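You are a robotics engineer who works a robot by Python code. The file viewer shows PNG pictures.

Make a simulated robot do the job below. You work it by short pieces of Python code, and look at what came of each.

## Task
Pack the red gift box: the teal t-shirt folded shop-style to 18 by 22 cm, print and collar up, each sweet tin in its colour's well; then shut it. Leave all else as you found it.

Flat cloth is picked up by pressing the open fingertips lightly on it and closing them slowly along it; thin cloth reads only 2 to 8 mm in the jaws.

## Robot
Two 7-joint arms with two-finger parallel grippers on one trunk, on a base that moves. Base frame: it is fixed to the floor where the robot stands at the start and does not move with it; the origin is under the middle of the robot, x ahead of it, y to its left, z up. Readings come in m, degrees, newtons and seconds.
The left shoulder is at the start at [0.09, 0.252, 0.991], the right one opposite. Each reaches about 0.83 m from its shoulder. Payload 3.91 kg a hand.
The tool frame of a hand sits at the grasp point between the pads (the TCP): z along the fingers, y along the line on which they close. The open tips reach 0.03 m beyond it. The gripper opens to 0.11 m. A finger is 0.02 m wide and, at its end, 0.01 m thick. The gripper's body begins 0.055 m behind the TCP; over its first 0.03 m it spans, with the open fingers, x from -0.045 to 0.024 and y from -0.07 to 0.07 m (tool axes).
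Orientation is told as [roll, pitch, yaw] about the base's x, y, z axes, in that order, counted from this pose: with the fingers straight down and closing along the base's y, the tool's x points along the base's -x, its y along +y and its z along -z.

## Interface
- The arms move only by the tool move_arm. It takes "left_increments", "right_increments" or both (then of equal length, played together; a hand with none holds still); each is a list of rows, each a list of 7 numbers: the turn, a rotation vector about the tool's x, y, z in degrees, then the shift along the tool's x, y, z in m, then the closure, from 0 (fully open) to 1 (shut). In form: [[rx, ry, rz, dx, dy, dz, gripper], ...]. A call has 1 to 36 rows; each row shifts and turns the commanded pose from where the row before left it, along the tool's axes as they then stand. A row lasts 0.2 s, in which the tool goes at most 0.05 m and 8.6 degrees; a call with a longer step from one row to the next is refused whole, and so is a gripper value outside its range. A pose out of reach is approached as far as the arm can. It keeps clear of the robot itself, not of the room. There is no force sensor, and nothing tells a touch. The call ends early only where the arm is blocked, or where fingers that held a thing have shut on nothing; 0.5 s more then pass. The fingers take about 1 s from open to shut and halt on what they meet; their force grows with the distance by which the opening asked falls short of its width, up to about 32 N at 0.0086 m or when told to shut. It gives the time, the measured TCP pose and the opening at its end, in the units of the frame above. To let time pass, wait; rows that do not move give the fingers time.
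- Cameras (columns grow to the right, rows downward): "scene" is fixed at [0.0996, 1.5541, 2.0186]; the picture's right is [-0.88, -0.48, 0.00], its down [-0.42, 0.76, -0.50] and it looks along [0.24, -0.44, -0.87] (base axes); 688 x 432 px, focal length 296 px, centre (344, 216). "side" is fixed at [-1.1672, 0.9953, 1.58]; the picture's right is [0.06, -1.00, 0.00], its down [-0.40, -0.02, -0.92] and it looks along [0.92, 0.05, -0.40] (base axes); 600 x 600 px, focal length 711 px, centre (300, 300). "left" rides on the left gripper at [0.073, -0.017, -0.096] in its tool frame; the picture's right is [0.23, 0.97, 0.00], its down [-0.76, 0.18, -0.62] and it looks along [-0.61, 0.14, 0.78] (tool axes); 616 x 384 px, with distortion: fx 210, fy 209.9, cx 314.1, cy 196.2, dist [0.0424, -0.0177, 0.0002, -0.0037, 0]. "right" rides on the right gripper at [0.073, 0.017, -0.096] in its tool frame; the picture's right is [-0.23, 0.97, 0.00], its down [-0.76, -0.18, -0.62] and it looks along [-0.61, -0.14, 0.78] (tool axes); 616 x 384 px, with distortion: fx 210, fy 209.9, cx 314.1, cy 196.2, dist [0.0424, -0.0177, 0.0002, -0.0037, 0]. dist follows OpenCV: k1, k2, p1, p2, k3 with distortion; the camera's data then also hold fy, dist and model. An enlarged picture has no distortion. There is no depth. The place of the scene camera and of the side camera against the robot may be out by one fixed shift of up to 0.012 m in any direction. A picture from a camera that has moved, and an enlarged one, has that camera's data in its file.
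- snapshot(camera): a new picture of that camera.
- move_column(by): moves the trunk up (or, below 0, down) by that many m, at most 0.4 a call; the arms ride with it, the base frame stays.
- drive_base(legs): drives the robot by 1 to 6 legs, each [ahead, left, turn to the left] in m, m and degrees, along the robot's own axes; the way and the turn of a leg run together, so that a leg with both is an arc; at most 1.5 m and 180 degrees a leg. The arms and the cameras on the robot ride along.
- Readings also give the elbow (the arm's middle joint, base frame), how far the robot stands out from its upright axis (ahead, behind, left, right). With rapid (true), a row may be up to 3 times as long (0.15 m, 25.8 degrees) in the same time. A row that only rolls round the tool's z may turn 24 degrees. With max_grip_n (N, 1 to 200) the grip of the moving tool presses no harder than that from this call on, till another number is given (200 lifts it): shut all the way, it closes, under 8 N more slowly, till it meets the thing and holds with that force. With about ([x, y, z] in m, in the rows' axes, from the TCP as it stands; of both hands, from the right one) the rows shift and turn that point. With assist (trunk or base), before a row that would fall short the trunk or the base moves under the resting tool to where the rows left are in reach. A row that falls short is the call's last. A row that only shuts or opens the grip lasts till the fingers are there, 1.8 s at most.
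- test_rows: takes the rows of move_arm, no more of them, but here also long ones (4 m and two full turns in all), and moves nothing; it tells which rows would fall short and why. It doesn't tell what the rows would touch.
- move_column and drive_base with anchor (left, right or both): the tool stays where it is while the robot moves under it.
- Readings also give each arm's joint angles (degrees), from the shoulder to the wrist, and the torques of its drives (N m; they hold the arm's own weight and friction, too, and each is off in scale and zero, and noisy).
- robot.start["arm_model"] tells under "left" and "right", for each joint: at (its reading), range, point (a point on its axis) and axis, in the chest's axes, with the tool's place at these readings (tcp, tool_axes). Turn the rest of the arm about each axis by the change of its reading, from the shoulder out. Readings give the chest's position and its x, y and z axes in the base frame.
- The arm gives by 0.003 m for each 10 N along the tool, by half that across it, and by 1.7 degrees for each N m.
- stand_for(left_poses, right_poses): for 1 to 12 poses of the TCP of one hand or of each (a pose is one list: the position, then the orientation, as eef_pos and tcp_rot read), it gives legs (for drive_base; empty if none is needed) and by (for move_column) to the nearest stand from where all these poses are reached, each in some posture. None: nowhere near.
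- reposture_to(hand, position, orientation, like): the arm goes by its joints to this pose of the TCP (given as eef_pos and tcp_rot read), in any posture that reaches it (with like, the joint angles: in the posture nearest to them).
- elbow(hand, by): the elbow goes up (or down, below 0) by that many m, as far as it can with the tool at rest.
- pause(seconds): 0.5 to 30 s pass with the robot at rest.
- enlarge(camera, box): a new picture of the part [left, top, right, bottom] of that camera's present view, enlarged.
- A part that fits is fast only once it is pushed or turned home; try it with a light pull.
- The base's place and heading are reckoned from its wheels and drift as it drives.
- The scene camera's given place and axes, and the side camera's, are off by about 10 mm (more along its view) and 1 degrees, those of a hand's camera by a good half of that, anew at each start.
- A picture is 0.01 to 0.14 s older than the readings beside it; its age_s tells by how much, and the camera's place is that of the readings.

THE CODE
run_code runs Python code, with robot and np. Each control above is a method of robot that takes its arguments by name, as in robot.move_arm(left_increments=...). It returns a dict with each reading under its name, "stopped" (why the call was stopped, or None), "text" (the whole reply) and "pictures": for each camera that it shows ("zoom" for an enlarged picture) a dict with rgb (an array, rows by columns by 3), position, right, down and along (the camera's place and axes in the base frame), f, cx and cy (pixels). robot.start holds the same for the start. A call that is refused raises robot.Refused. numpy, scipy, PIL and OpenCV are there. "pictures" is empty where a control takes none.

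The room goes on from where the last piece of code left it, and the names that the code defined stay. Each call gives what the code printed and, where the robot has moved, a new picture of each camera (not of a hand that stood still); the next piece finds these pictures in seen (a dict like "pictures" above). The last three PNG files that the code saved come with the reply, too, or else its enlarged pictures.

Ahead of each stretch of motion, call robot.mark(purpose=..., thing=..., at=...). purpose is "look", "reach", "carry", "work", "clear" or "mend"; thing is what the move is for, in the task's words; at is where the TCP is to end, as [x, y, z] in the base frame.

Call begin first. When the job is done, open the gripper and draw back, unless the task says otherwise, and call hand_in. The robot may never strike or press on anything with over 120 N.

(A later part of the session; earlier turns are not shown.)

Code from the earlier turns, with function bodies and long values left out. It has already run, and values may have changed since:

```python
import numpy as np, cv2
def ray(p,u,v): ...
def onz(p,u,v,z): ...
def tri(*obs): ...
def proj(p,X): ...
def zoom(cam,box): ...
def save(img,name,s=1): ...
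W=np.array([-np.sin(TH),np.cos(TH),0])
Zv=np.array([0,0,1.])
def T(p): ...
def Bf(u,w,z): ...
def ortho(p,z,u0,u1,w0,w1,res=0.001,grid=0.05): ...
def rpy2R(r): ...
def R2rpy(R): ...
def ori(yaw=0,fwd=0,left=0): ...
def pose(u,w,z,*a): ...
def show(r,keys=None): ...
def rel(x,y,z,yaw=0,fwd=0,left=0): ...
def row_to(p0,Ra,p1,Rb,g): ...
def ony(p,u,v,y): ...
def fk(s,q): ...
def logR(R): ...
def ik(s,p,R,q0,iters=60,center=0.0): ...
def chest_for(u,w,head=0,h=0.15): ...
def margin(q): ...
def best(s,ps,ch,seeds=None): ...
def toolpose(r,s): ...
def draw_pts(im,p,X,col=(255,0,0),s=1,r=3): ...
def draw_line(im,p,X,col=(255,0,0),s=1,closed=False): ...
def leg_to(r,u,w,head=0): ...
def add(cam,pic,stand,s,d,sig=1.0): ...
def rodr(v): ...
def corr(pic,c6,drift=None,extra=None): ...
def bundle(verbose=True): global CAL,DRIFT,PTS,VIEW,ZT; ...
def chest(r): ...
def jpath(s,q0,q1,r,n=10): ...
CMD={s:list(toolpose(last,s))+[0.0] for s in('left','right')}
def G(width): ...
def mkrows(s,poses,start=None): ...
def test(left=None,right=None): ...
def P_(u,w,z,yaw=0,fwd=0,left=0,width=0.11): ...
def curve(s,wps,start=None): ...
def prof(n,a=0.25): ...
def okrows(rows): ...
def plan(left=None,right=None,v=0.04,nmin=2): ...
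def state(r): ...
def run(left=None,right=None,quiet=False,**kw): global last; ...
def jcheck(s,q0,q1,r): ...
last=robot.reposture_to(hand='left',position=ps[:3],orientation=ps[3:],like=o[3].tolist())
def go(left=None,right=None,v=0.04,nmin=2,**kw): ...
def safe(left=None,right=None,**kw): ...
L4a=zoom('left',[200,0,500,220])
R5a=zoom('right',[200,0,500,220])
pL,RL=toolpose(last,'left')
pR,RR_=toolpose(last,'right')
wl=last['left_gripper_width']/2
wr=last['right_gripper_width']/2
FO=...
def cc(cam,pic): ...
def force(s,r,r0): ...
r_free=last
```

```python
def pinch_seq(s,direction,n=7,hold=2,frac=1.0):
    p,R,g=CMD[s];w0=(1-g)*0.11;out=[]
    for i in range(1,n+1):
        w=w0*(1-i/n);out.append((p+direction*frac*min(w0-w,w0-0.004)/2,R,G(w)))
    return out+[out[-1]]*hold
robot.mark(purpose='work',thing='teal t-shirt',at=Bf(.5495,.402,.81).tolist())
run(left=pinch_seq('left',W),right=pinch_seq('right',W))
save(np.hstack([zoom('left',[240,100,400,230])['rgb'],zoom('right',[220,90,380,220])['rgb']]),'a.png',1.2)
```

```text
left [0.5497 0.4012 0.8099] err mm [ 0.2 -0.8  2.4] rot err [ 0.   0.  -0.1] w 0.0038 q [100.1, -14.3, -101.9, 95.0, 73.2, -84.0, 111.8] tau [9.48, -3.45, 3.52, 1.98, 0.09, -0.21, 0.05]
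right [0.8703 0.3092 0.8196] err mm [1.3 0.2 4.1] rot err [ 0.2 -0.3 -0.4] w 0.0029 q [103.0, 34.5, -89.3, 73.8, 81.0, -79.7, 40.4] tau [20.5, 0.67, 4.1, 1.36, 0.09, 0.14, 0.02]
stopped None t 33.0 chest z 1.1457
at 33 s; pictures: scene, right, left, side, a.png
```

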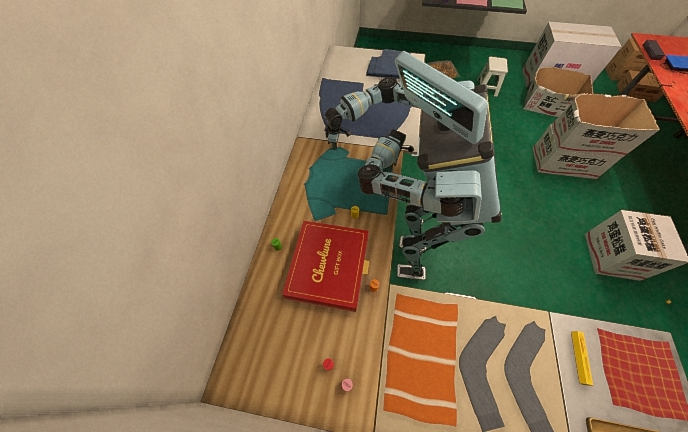

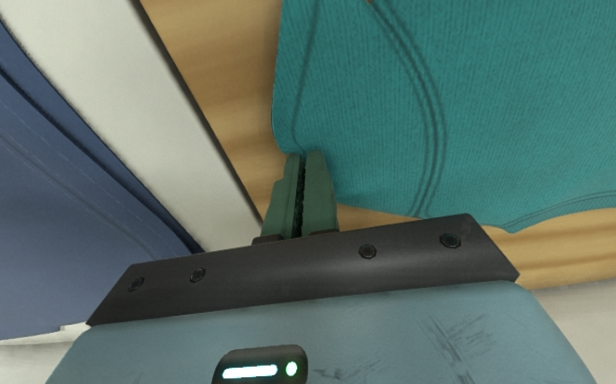

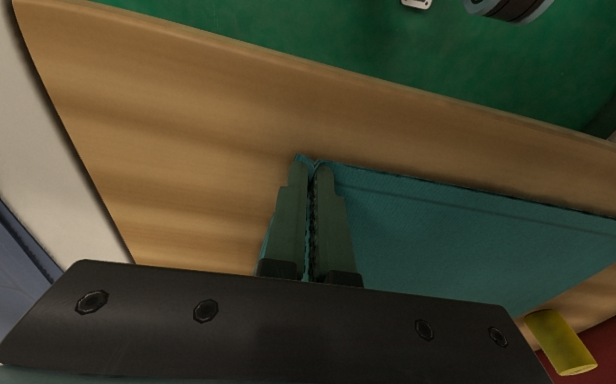

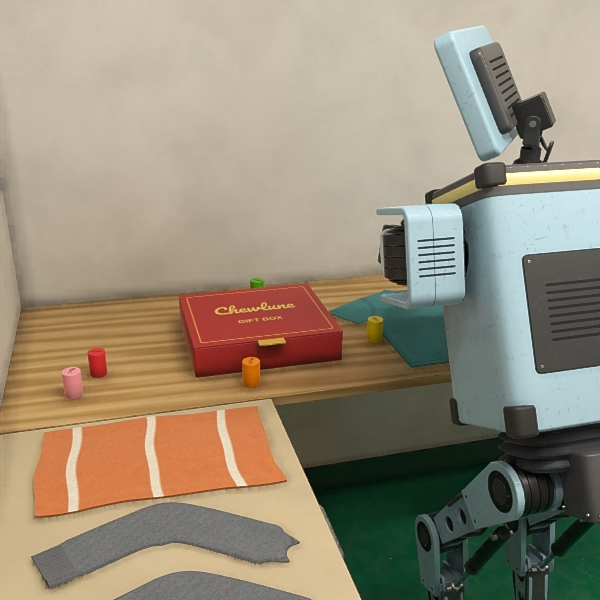

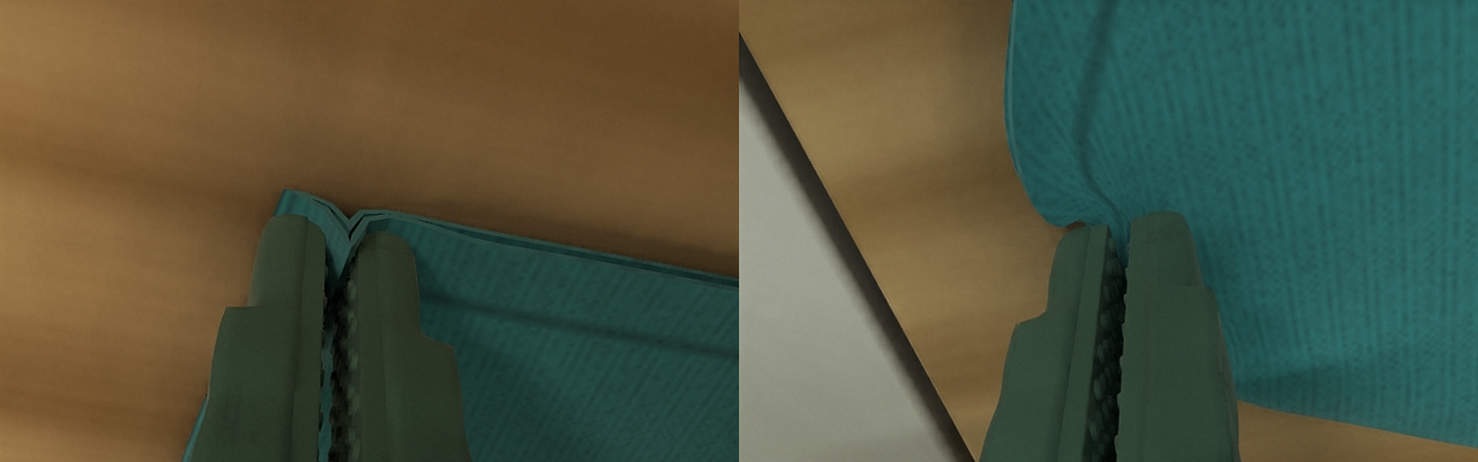

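```python
def tip(s): p,R,g=CMD[s];return T(p+0.03*R[:,2])
def TP(t,yaw=0,fwd=0,left=0,width=0.0):
    R=ori(yaw,fwd,left);return (Bf(*t)-0.03*R[:,2],R,G(width))
def arc(t0,t1,H,a0,a1,xs,width=0.0):
    t0,t1,a0,a1=map(np.array,(t0,t1,a0,a1));out=[]
    for x in xs:
        k=(1-np.cos(np.pi*x))/2;t=t0+(t1-t0)*k;t[2]+=H*np.sin(np.pi*x)
        out.append(TP(t,*(a0+(a1-a0)*(0.5*k+0.5*x)),width=width))
    return out
fl=lambda xs:arc((.5495,.402,.780),(.5495,.481,.793),0.028,(0,0,0),(0,0,-35),xs)
fr=lambda xs:arc((.869,.309,.7895),(.869,.563,.799),0.10,(0,0,0),(0,10,-20),xs)
xs=np.linspace(0,1,19)[1:];test(fl(xs),fr(xs))
robot.mark(purpose='work',thing='teal t-shirt',at=fr([1])[0][0].tolist())
xs=0.5*prof(10);safe(fl(xs),fr(xs))
save(zoom('scene',[295,135,405,225]),'a.png',1.5)
```

```text
every row is in reach
every row is in reach
left [0.5495 0.4504 0.8432] err mm [-0.  -0.1  0.1] rot err [-0.1 -0.1 -0. ] w 0.0038 q [100.2, 3.8, -98.5, 117.9, 62.9, -73.8, 116.7] tau [10.18, -3.46, 4.72, 3.08, -0.08, 0.41, 0.01]
right [0.8671 0.4415 0.9253] err mm [0.7 0.3 1.6] rot err [ 0.  -0.1 -0.4] w 0.0029 q [114.7, 17.5, -91.1, 75.7, 78.9, -93.6, 58.0] tau [26.49, -0.19, 5.2, -0.1, -0.17, -0.16, -0.03]
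stopped None t 36.0 chest z 1.1456
at 37 s; pictures: scene, right, left, side, a.png
```

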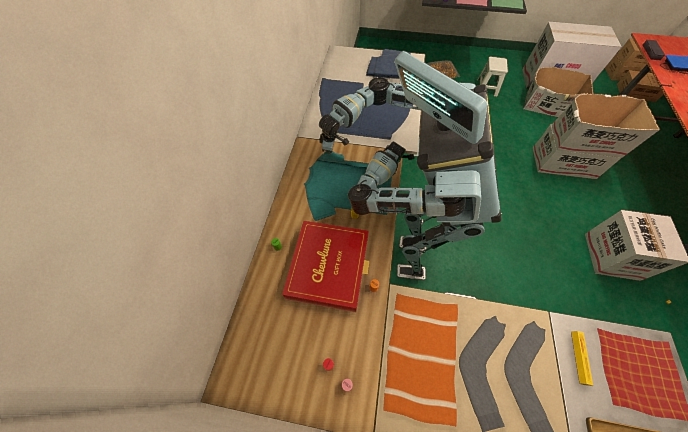

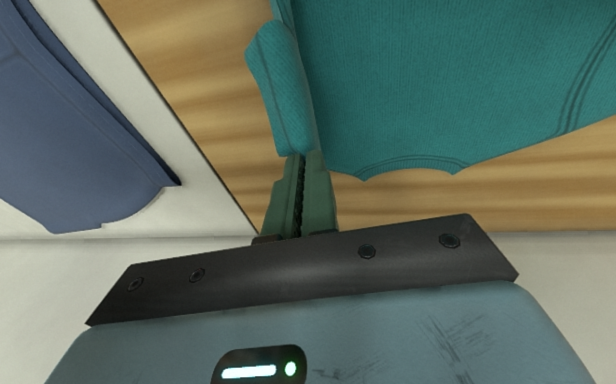

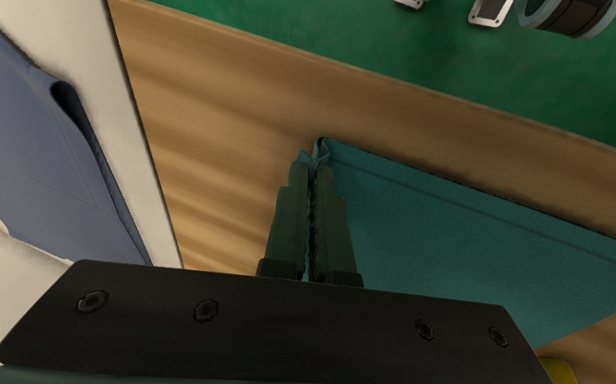

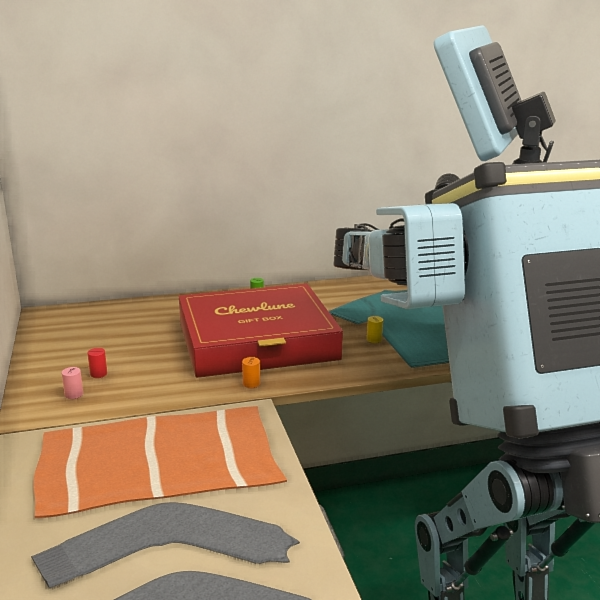

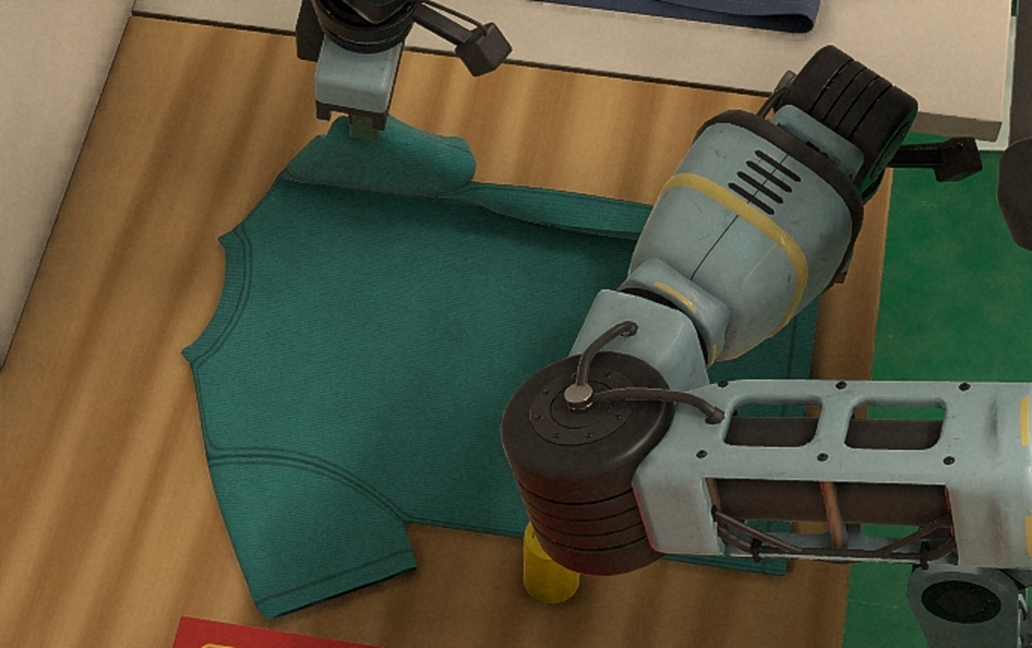

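```python
xs=0.5+0.5*prof(11);safe(fl(xs),fr(xs))
for s in('left','right'): print(s,force(s,last,r_free))
def top(cam='scene',box=(295,135,405,225),z=None,rng=(.48,1.05,.24,.85),res=0.0007,name='a.png',pic=None):
    p=cc(cam,pic or zoom(cam,box));im=ortho(p,z or ZT+.004,*rng,res,0.05);save(im,name);return p
top()
save(np.hstack([zoom('left',[200,70,440,260])['rgb'],zoom('right',[180,20,480,240])['rgb']]),'b.png',1.2)
```

```text
every row is in reach
left [0.5492 0.4987 0.818 ] err mm [-0.3  0.5  0.4] rot err [-0.1 -0.1  0.1] w 0.0038 q [91.5, 22.8, -101.3, 128.7, 45.7, -56.0, 112.8] tau [9.02, -1.56, 4.04, 4.07, 0.01, 0.91, 0.05]
right [0.8651 0.5738 0.829 ] err mm [1.4 0.7 2.2] rot err [ 0.1 -0.6 -0.3] w 0.0029 q [106.4, -11.5, -99.8, 46.5, 68.6, -89.3, 59.9] tau [25.41, -0.85, 3.63, 0.36, -0.21, -0.21, -0.08]
stopped None t 39.4 chest z 1.1452
left [ 3.4 -8.2 -3.2]
right [-10.9  -8.    6.7]
at 39 s; pictures: scene, right, left, side, a.png, b.png
```

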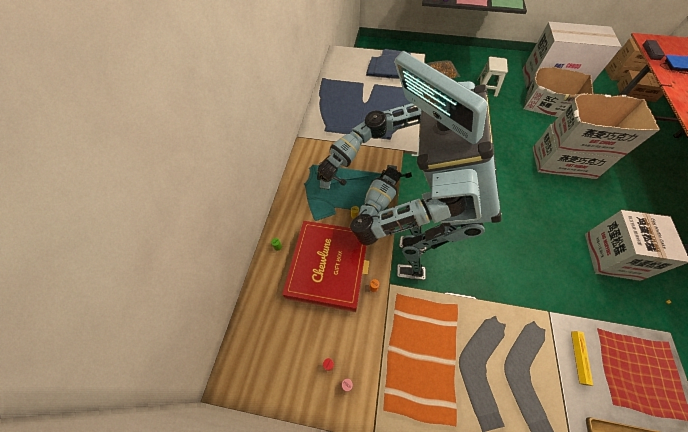

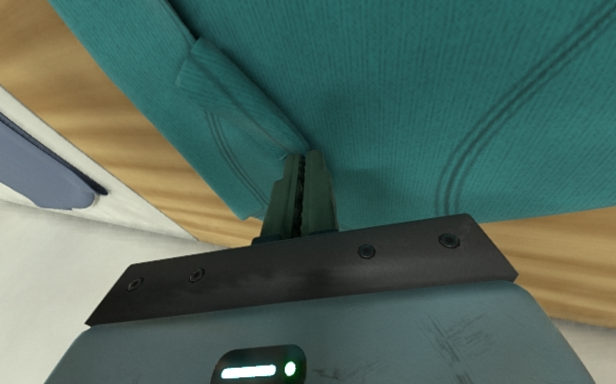

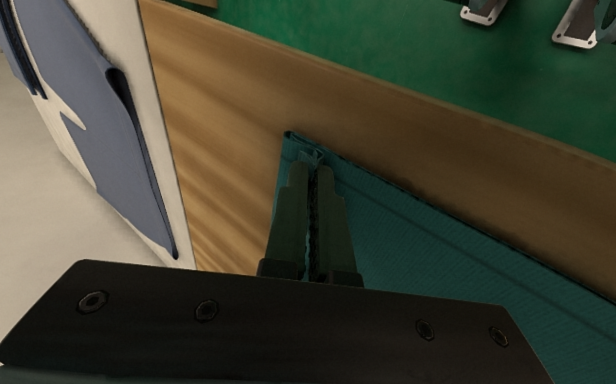

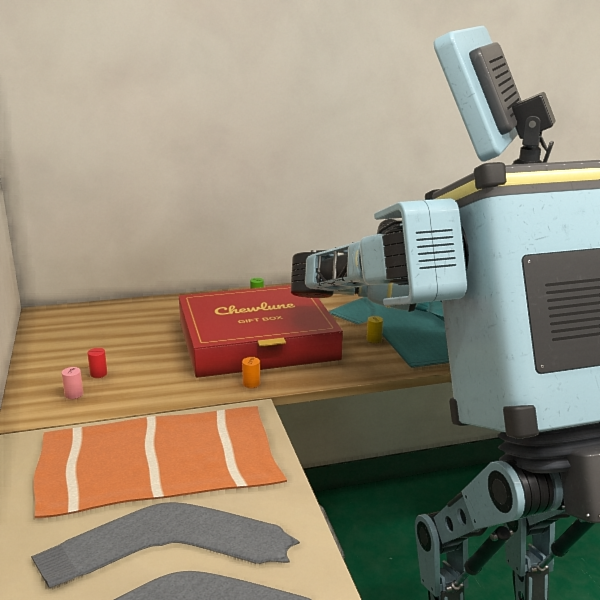

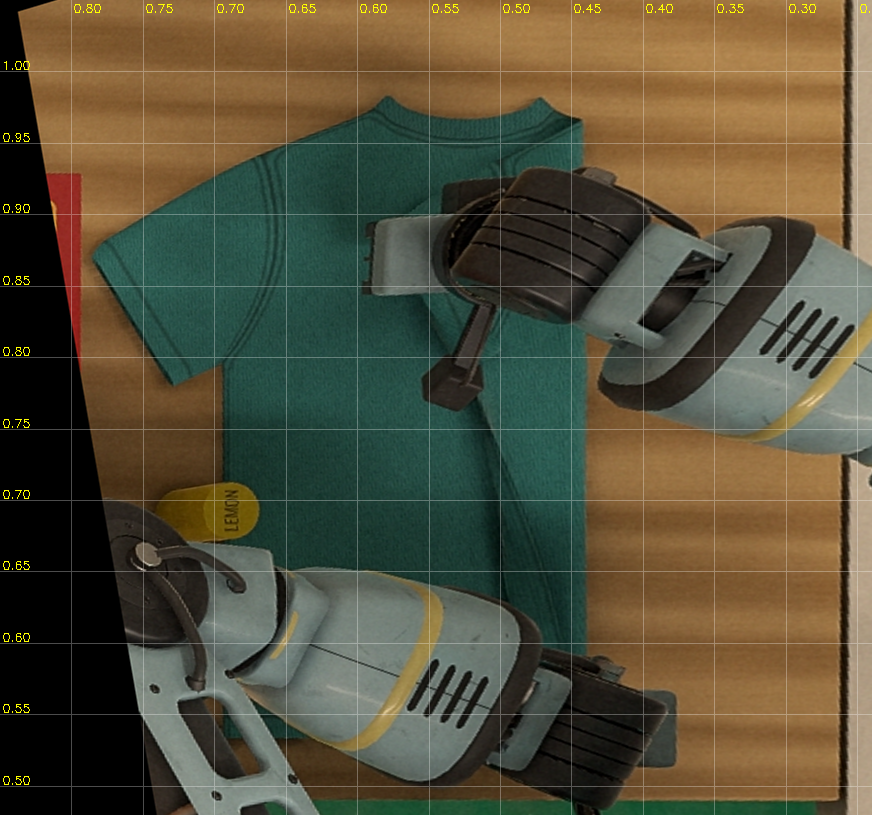

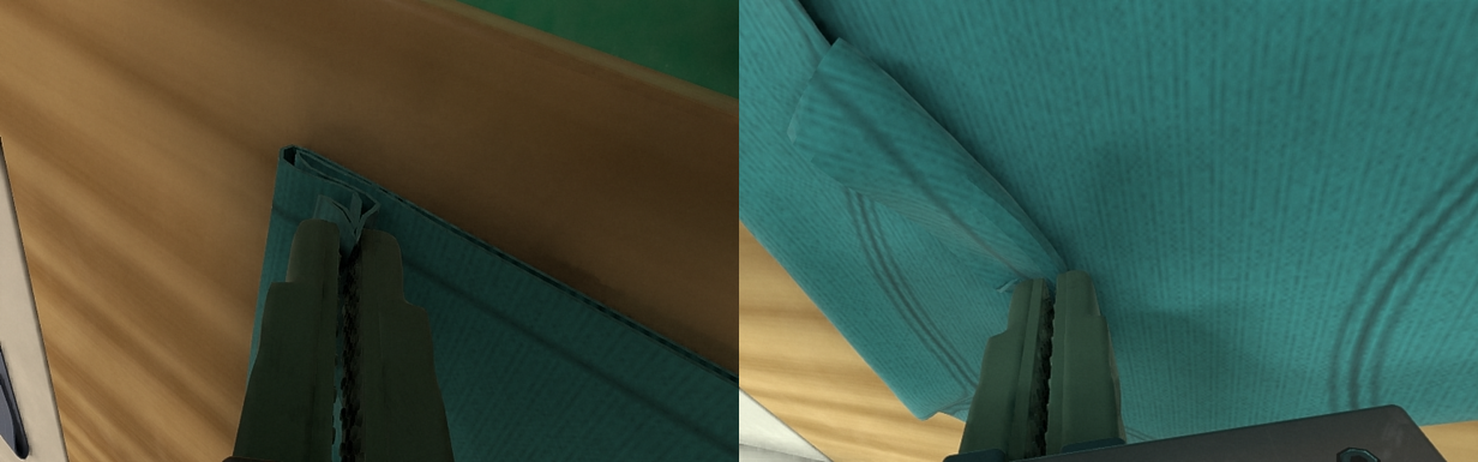

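```python
def release_seq(s,width,updir,n=4,out=0.03):
    # open with the lower finger kept still, then draw back along the fingers
    p,R,g=CMD[s];y=R[:,1]*np.sign(R[2,1] if abs(R[2,1])>0.05 else 0);seq=[]
    for i in range(1,3): seq.append((p+y*width/2*i/2*0.8,R,G(width*i/2+0.002)))
    seq.append(seq[-1]);q=seq[-1][0]
    for i in range(1,n+1):
        k=(i/n)**1.5;seq.append((q+out*k*(-R[:,2]*0.6+updir),R,G(width+0.002)))
    return seq
robot.mark(purpose='clear',thing='teal t-shirt',at=Bf(.55,.53,.86).tolist())
safe(release_seq('left',.022,W*0.5+Zv*0.3),release_seq('right',.022,W*0.6+Zv*0.4))
save(np.hstack([zoom('left',[200,40,440,230])['rgb'],zoom('right',[150,10,450,230])['rgb']]),'b.png',1.2)
pl=plan(left=[P_(.58,.62,.91,0,0,-18,.03),P_(.72,.77,.93,0,0,0,.03),P_(.83,.765,.90,0,0,0,.032),P_(.864,.758,.86,0,0,0,.032)],
        right=[P_(.82,.55,.92,0,8,-8,.03),P_(.68,.50,.92,0,0,0,.03),P_(.565,.57,.90,0,0,0,.03),P_(.543,.672,.86,0,0,0,.03)],v=0.045)
test(**pl)
```

```text
every row is in reach
left [0.5495 0.5165 0.8467] err mm [0.  0.2 0.3] rot err [-0.1 -0.1  0.2] w 0.0241 q [95.2, 26.0, -100.0, 133.6, 49.3, -57.0, 113.5] tau [9.92, -1.53, 3.75, 3.49, -0.04, 0.72, 0.0]
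right [0.8622 0.5896 0.861 ] err mm [1.6 0.7 2.6] rot err [ 0.1 -0.2 -0.3] w 0.0238 q [109.5, -13.7, -99.4, 45.5, 71.5, -91.8, 59.7] tau [25.46, -0.68, 3.67, -0.06, -0.3, -0.24, -0.04]
stopped None t 41.3 chest z 1.1457
every row is in reach
at 41 s; pictures: scene, right, left, side, b.png
```

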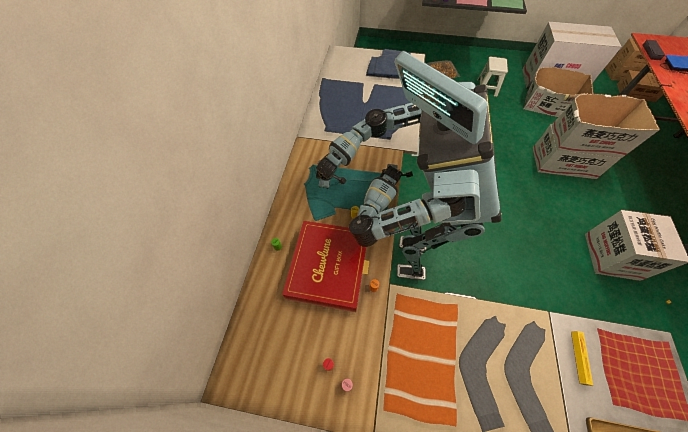

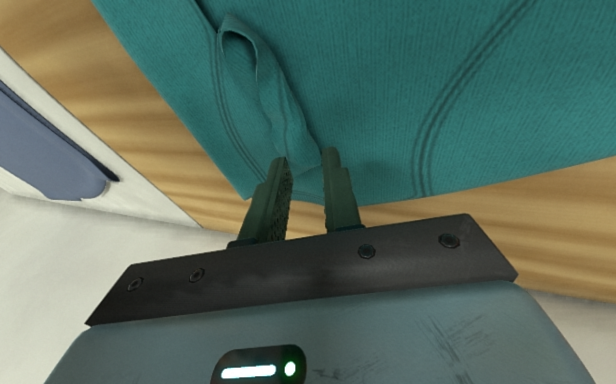

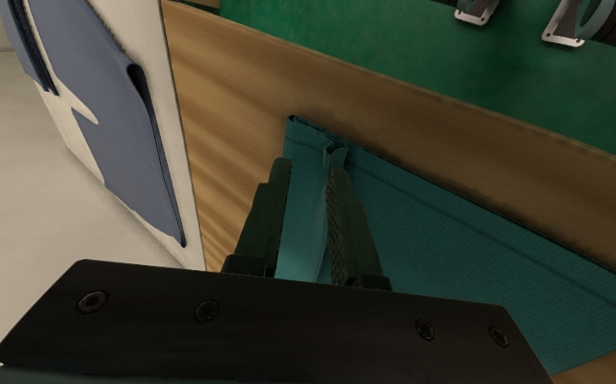

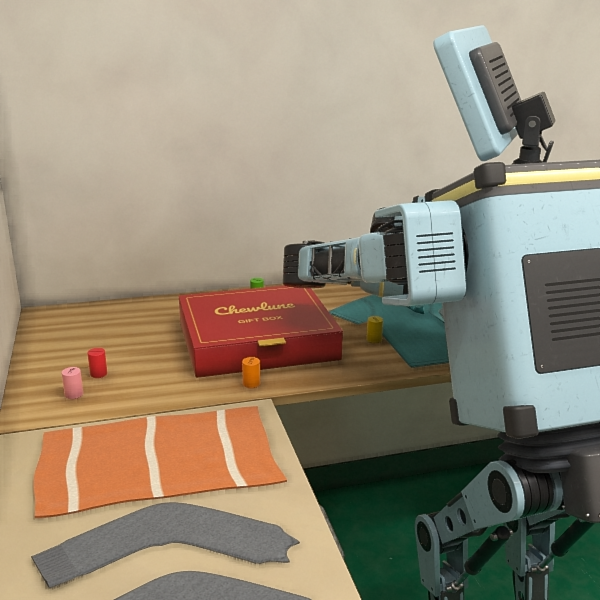

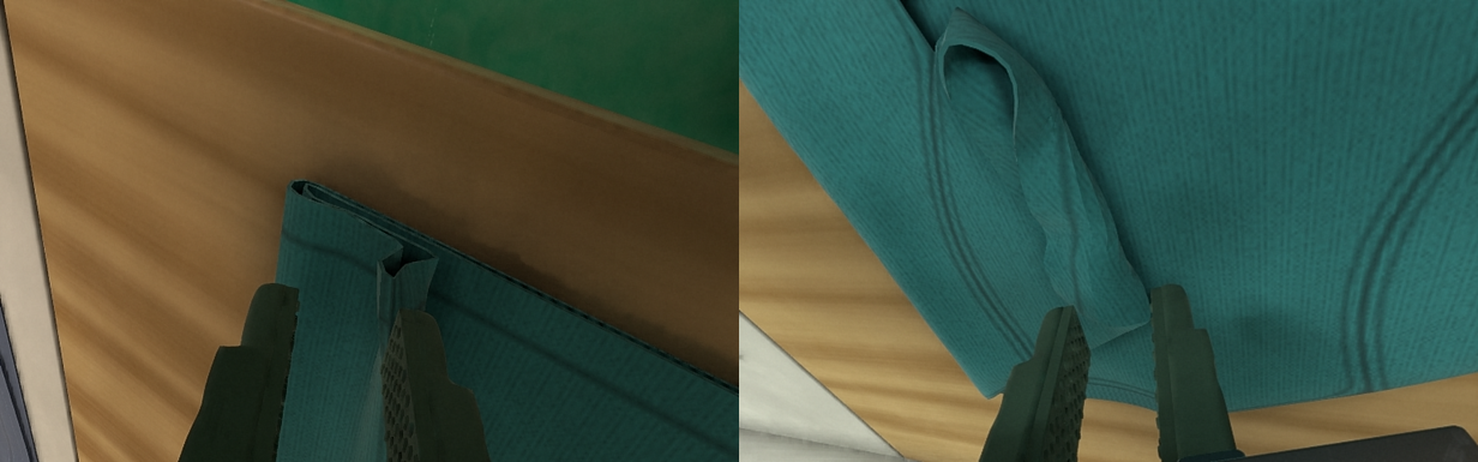

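```python
robot.mark(purpose='reach',thing='teal t-shirt',at=Bf(.867,.758,.815).tolist())
run(**pl)
top()
L5a=zoom('left',[200,0,500,220]);R6a=zoom('right',[150,0,450,220])
save(np.hstack([L5a['rgb'],R6a['rgb']]),'b.png',1.5)
```

```text
left [0.8638 0.7578 0.8599] err mm [-0.2 -0.2 -0.1] rot err [ 0.   0.  -0.2] w 0.0301 q [113.4, 31.9, -99.8, 78.0, 89.5, -78.1, 46.3] tau [15.21, 0.22, 4.21, 0.35, -0.01, 0.14, 0.05]
right [0.5451 0.6735 0.8608] err mm [2.1 1.5 0.8] rot err [ 0.1 -0.4 -0.1] w 0.0297 q [101.9, -9.1, -95.0, 105.9, 74.7, -91.6, 115.5] tau [16.23, -2.48, 5.34, 2.69, -0.08, 0.05, -0.04]
stopped None t 44.7 chest z 1.1452
at 45 s; pictures: scene, right, left, side, a.png, b.png
```

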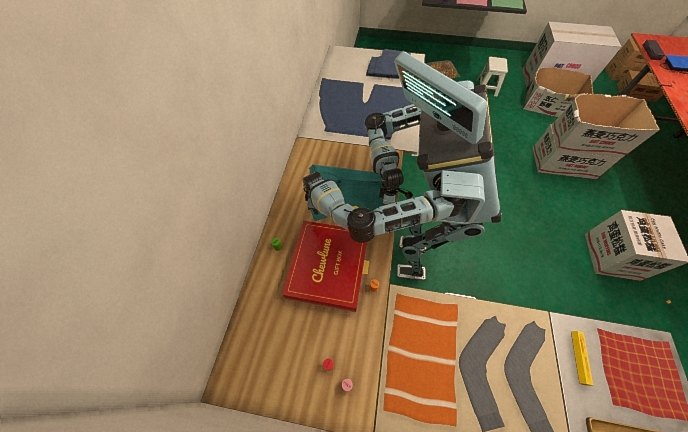

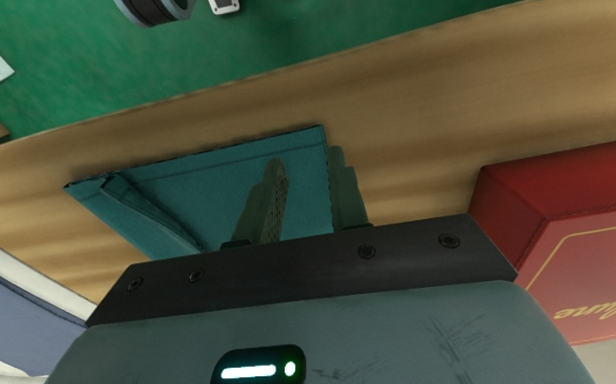

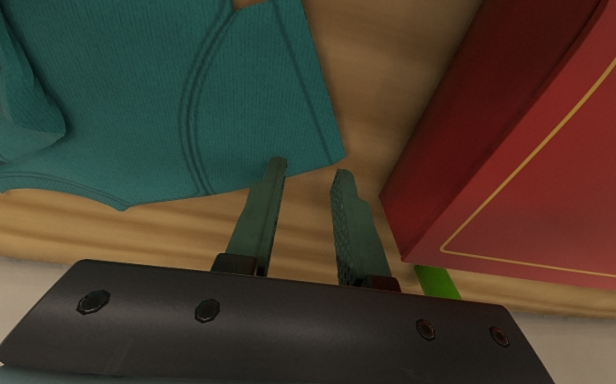

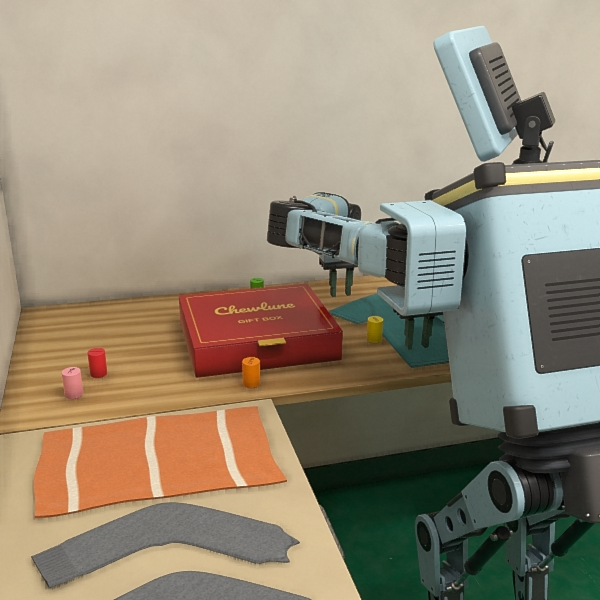

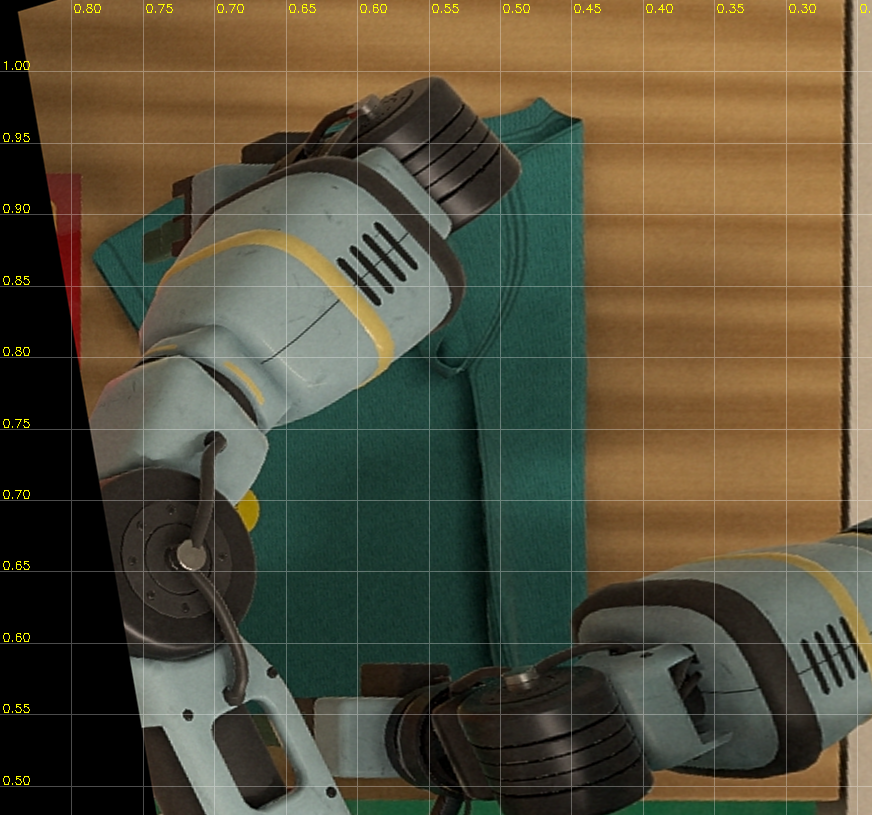

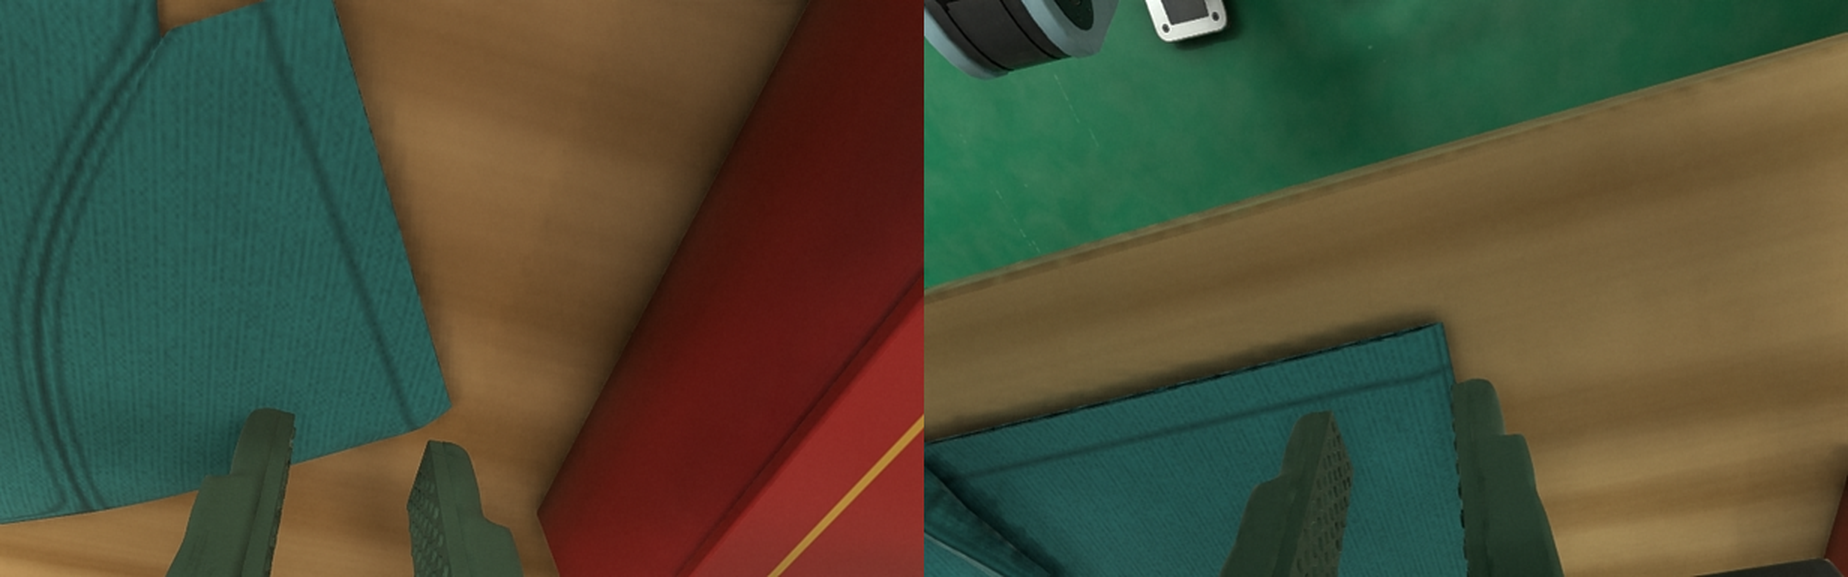

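```python
def sync(s,k=0.7):
    p,R=toolpose(last,s);CMD[s][0]=CMD[s][0]+k*(p-CMD[s][0]);CMD[s][1]=rodr(k*logR(R@CMD[s][1].T))@CMD[s][1]
sync('right',0.9)
def hp(cam,pic,u,v,z=None,s=1.5): return T(onz(cc(cam,pic),u/s,v/s,ZT+.003 if z is None else z))
for z in(.781,.784,.787,.79):
    print(z,'slv',hp('left',L5a,451,406,z),'pit',hp('left',L5a,163,36,z),'bBR',hp('left',L5a,538,512,z-.003),'| hemL',hp('right',R6a,1441-924,323,z),'fold',hp('right',seen['right'],63,187,z,1))
save(zoom('left',[0,0,200,220]),'a.png',1.5);save(zoom('right',[40,130,240,280]),'b.png',1.5)
```

```text
0.781 slv [0.8681 0.7906 0.781 ] pit [0.795  0.6997 0.781 ] bBR [0.9052 0.8379 0.778 ] | hemL [0.5382 0.6878 0.781 ] fold [0.544  0.4174 0.781 ]
0.784 slv [0.8666 0.7897 0.784 ] pit [0.7949 0.7005 0.784 ] bBR [0.9031 0.8362 0.781 ] | hemL [0.5371 0.688  0.784 ] fold [0.5428 0.4221 0.784 ]
0.787 slv [0.8652 0.7888 0.787 ] pit [0.7948 0.7013 0.787 ] bBR [0.901  0.8345 0.784 ] | hemL [0.536  0.6881 0.787 ] fold [0.5415 0.4268 0.787 ]
0.79 slv [0.8637 0.788  0.79  ] pit [0.7947 0.7021 0.79  ] bBR [0.899  0.8328 0.787 ] | hemL [0.5348 0.6882 0.79  ] fold [0.5403 0.4315 0.79  ]
at 45 s; pictures: a.png, b.png
```

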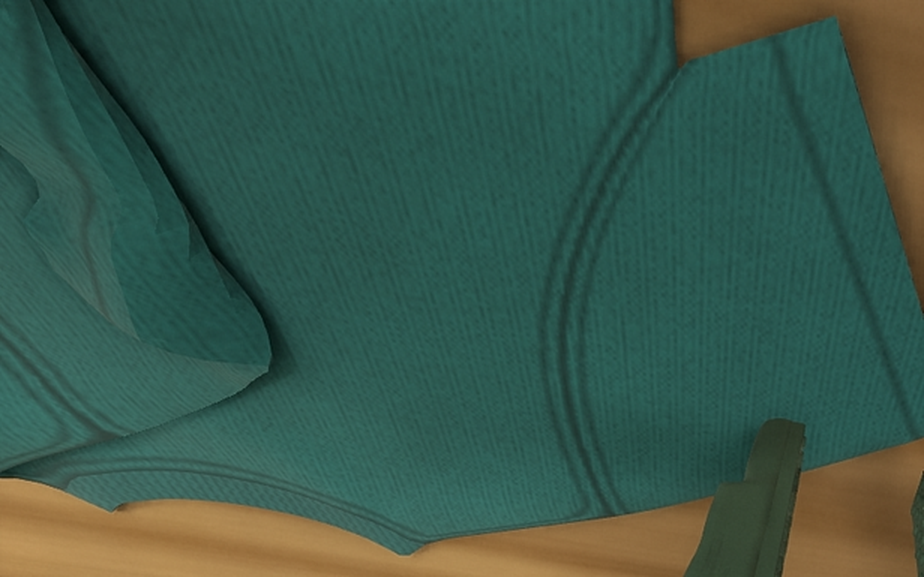

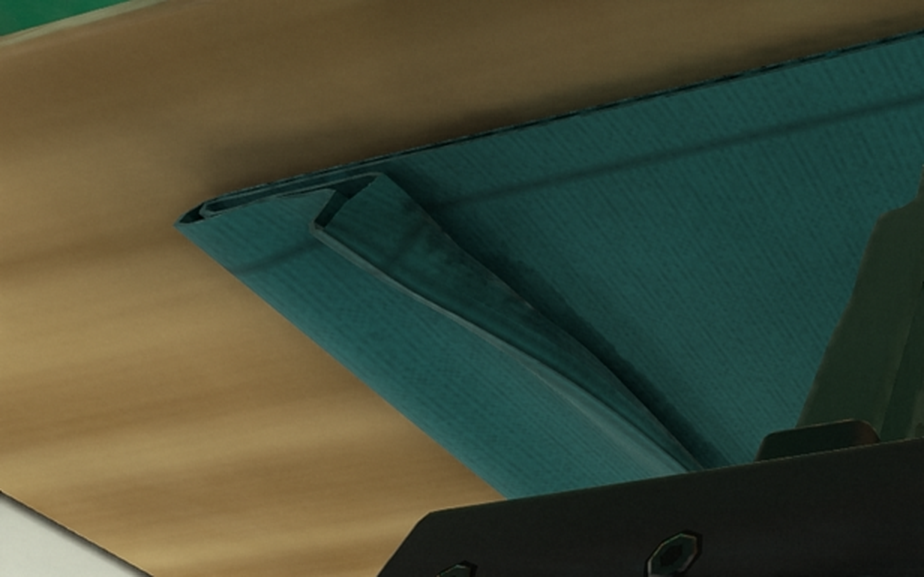

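```python
r_free=last
go(left=[P_(.863,.7645,.83,width=.03),P_(.863,.7645,.809,width=.03)],right=[P_(.550,.669,.835,width=.03),P_(.550,.669,.816,width=.03)],v=0.012)
for s in('left','right'): print(s,force(s,last,r_free))
def tips(name='b.png'): save(np.hstack([zoom('left',[240,100,400,230])['rgb'],zoom('right',[220,90,380,220])['rgb']]),name,1.2)
tips()
```

```text
every row is in reach
left [0.8634 0.7642 0.8108] err mm [ 0.4 -0.3  1.8] rot err [ 0.1 -0.1 -0.2] w 0.0301 q [108.3, 31.0, -100.4, 74.8, 86.6, -73.8, 44.9] tau [14.12, -0.52, 4.22, 0.66, 0.02, 0.21, -0.02]
right [0.55   0.6694 0.8166] err mm [0.  0.4 0.6] rot err [ 0.1  0.1 -0.1] w 0.0297 q [98.5, -8.0, -99.8, 103.2, 70.8, -87.2, 113.2] tau [16.62, -2.62, 5.37, 3.34, 0.03, 0.04, 0.05]
stopped None t 46.2 chest z 1.1459
left [-0.5  1.5  2.1]
right [ 1.1  2.2 -2.5]
at 46 s; pictures: scene, right, left, side, b.png
```

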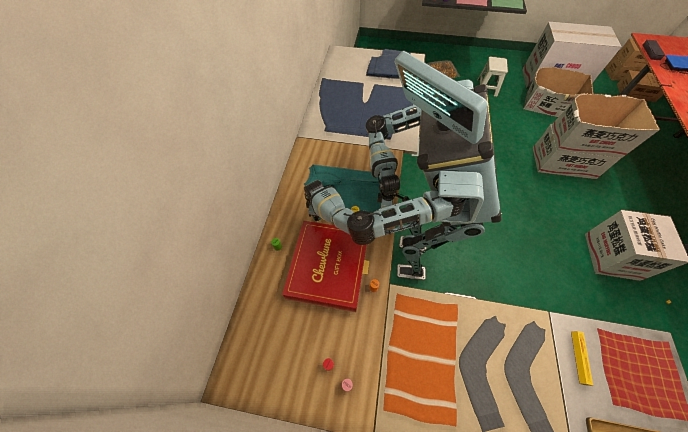

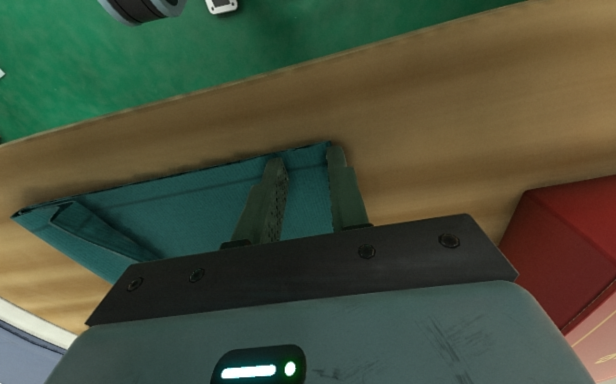

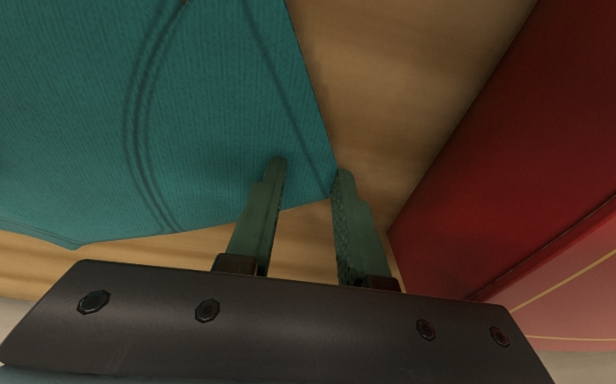

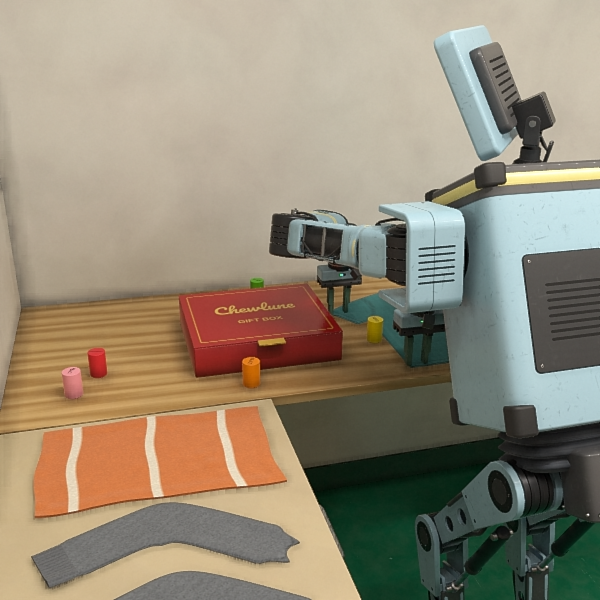

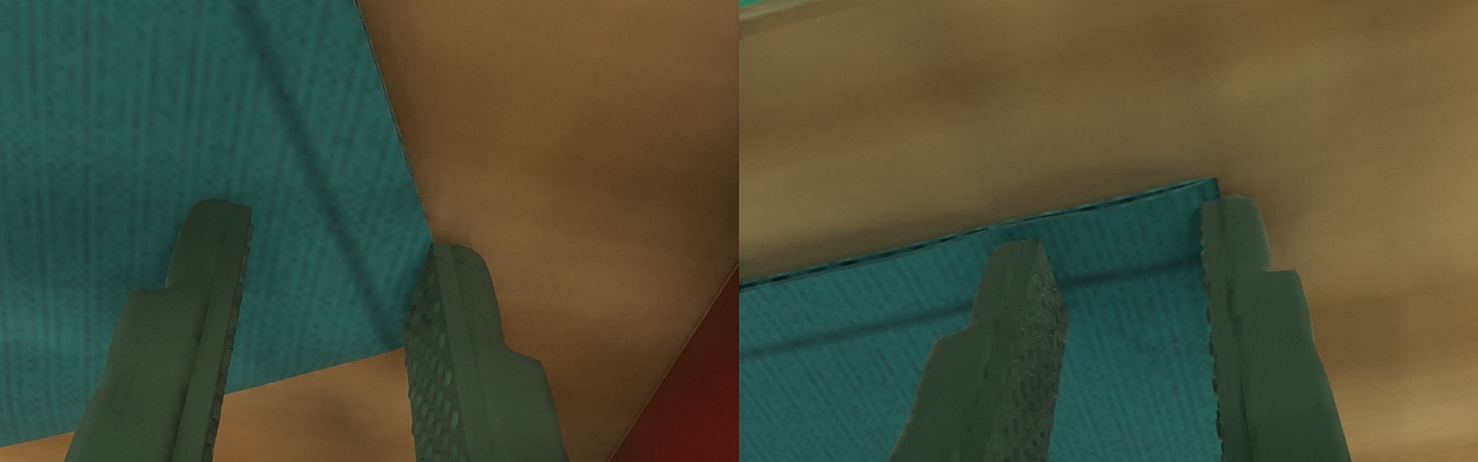

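```python
go(left=[P_(.863,.7645,.8075,width=.03)],right=[P_(.550,.668,.812,width=.03)],v=0.012)
F={s:force(s,last,r_free) for s in('left','right')};print(F)
ez={s:toolpose(last,s)[0][2]-CMD[s][0][2] for s in F}
if min(ez.values())>0.0018:
    robot.mark(purpose='work',thing='teal t-shirt',at=Bf(.863,.751,.81).tolist())
    run(left=pinch_seq('left',-W),right=pinch_seq('right',-W));tips()
```

```text
every row is in reach
left [0.8632 0.7642 0.8105] err mm [ 0.2 -0.3  3. ] rot err [ 0.1 -0.1 -0.2] w 0.0301 q [108.2, 31.0, -100.4, 74.8, 86.5, -73.8, 44.8] tau [13.4, -0.8, 3.78, 0.61, 0.1, 0.39, 0.04]
right [0.5501 0.6687 0.815 ] err mm [0.1 0.7 3. ] rot err [ 0.1 -0.  -0.1] w 0.0295 q [98.4, -7.9, -100.0, 103.2, 70.6, -87.1, 113.1] tau [14.43, -2.08, 3.7, 2.45, 0.0, 0.02, 0.02]
stopped None t 46.7 chest z 1.1461
{'left': array([-1.3,  2. ,  4.1]), 'right': array([ 1.1, -0.2,  5.7])}
left [0.8629 0.752  0.81  ] err mm [-0.1  0.5  2.5] rot err [ 0.2 -0.1  0.1] w 0.0047 q [108.1, 29.6, -100.2, 74.5, 86.3, -74.2, 46.3] tau [13.58, -0.67, 3.87, 1.04, 0.25, 0.22, 0.02]
right [0.5495 0.656  0.8151] err mm [-0.5  1.   3.1] rot err [ 0.4 -0.1  0. ] w 0.0016 q [98.5, -5.6, -100.1, 106.1, 70.0, -87.1, 113.7] tau [14.71, -1.4, 3.64, 2.43, 0.05, -0.14, 0.0]
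stopped None t 53.7 chest z 1.146
at 54 s; pictures: scene, right, left, side, b.png
```

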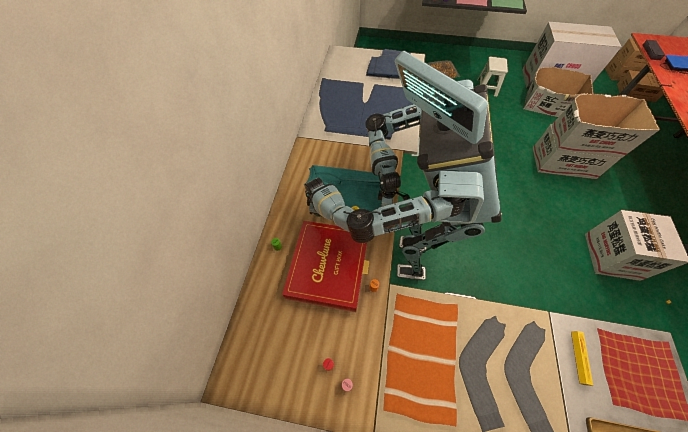

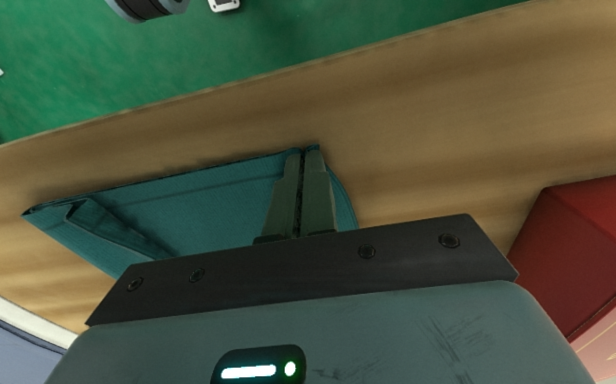

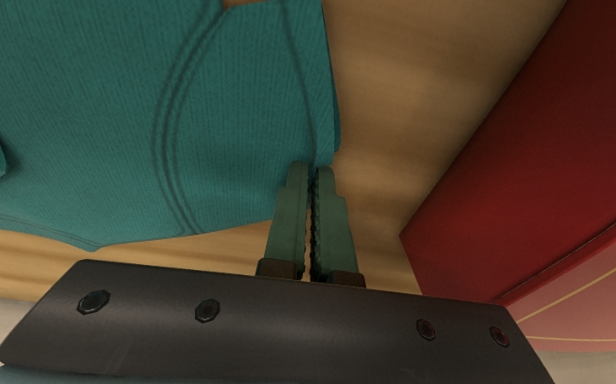

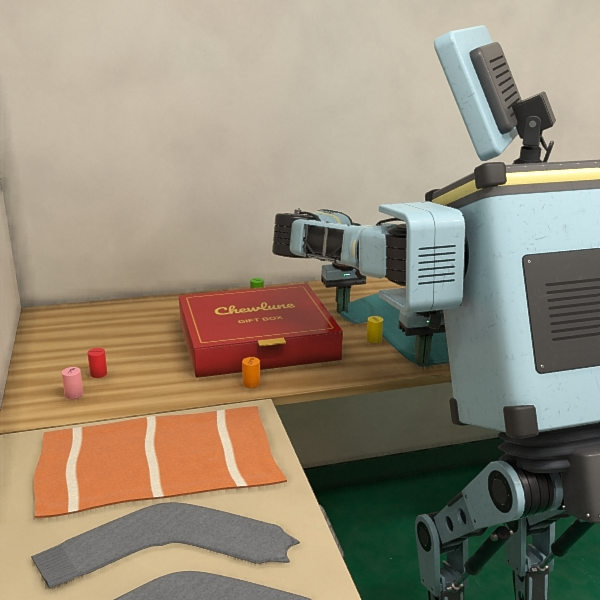

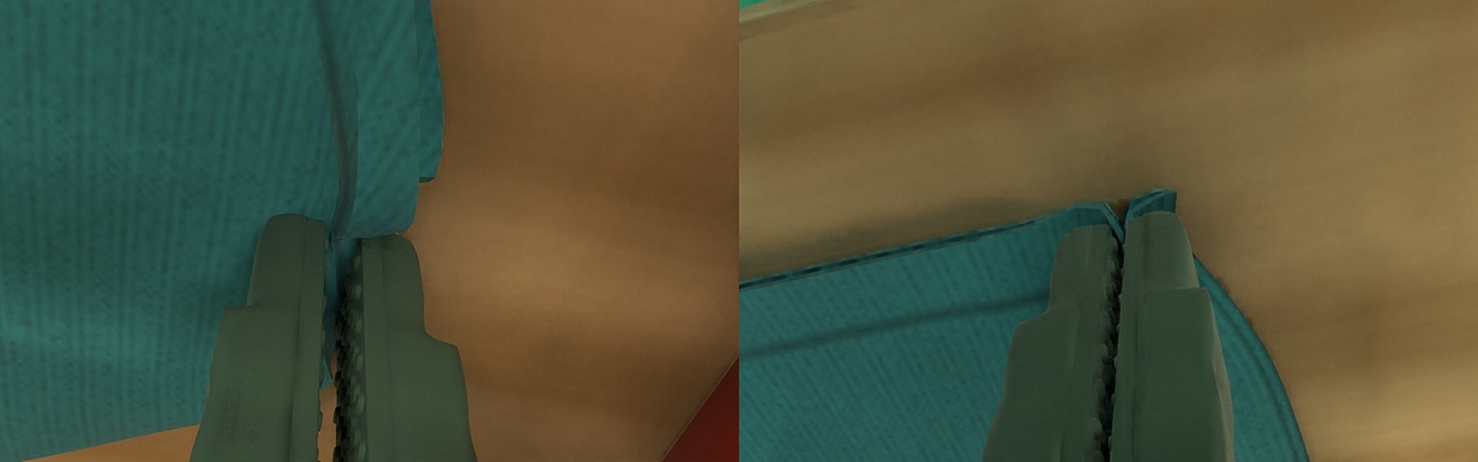

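```python
fl=lambda xs:arc((.863,.7515,.780),(.863,.507,.803),0.095,(0,0,0),(0,10,20),xs)
fr=lambda xs:arc((.550,.655,.785),(.550,.581,.797),0.026,(0,0,0),(0,0,28),xs)
robot.mark(purpose='work',thing='teal t-shirt',at=fl([1])[0][0].tolist())
xs=prof(20,0.2);safe(fl(xs),fr(xs))
top()
save(np.hstack([zoom('left',[130,20,470,240])['rgb'],zoom('right',[100,60,440,280])['rgb']]),'b.png',1.4)
```

```text
left hand would fall short: row 17, 18, 19 (row 17: the arm would meet the robot's body; short by 0.006 m and 0.0 degrees; the last pose is in reach with the trunk moved by -0.15 m; with assist the robot looks for a place from which the rows are in reach)
Traceback (most recent call last):
  File "code34", line 5, in <module>
    xs=prof(20,0.2);safe(fl(xs),fr(xs))
                    ~~~~^^^^^^^^^^^^^^^
  File "code22", line 12, in safe
    if 'every row is in reach' not in t: raise RuntimeError('not run')
                                         ^^^^^^^^^^^^^^^^^^^^^^^^^^^^^
RuntimeError: not run
at 54 s; pictures: scene, side
```

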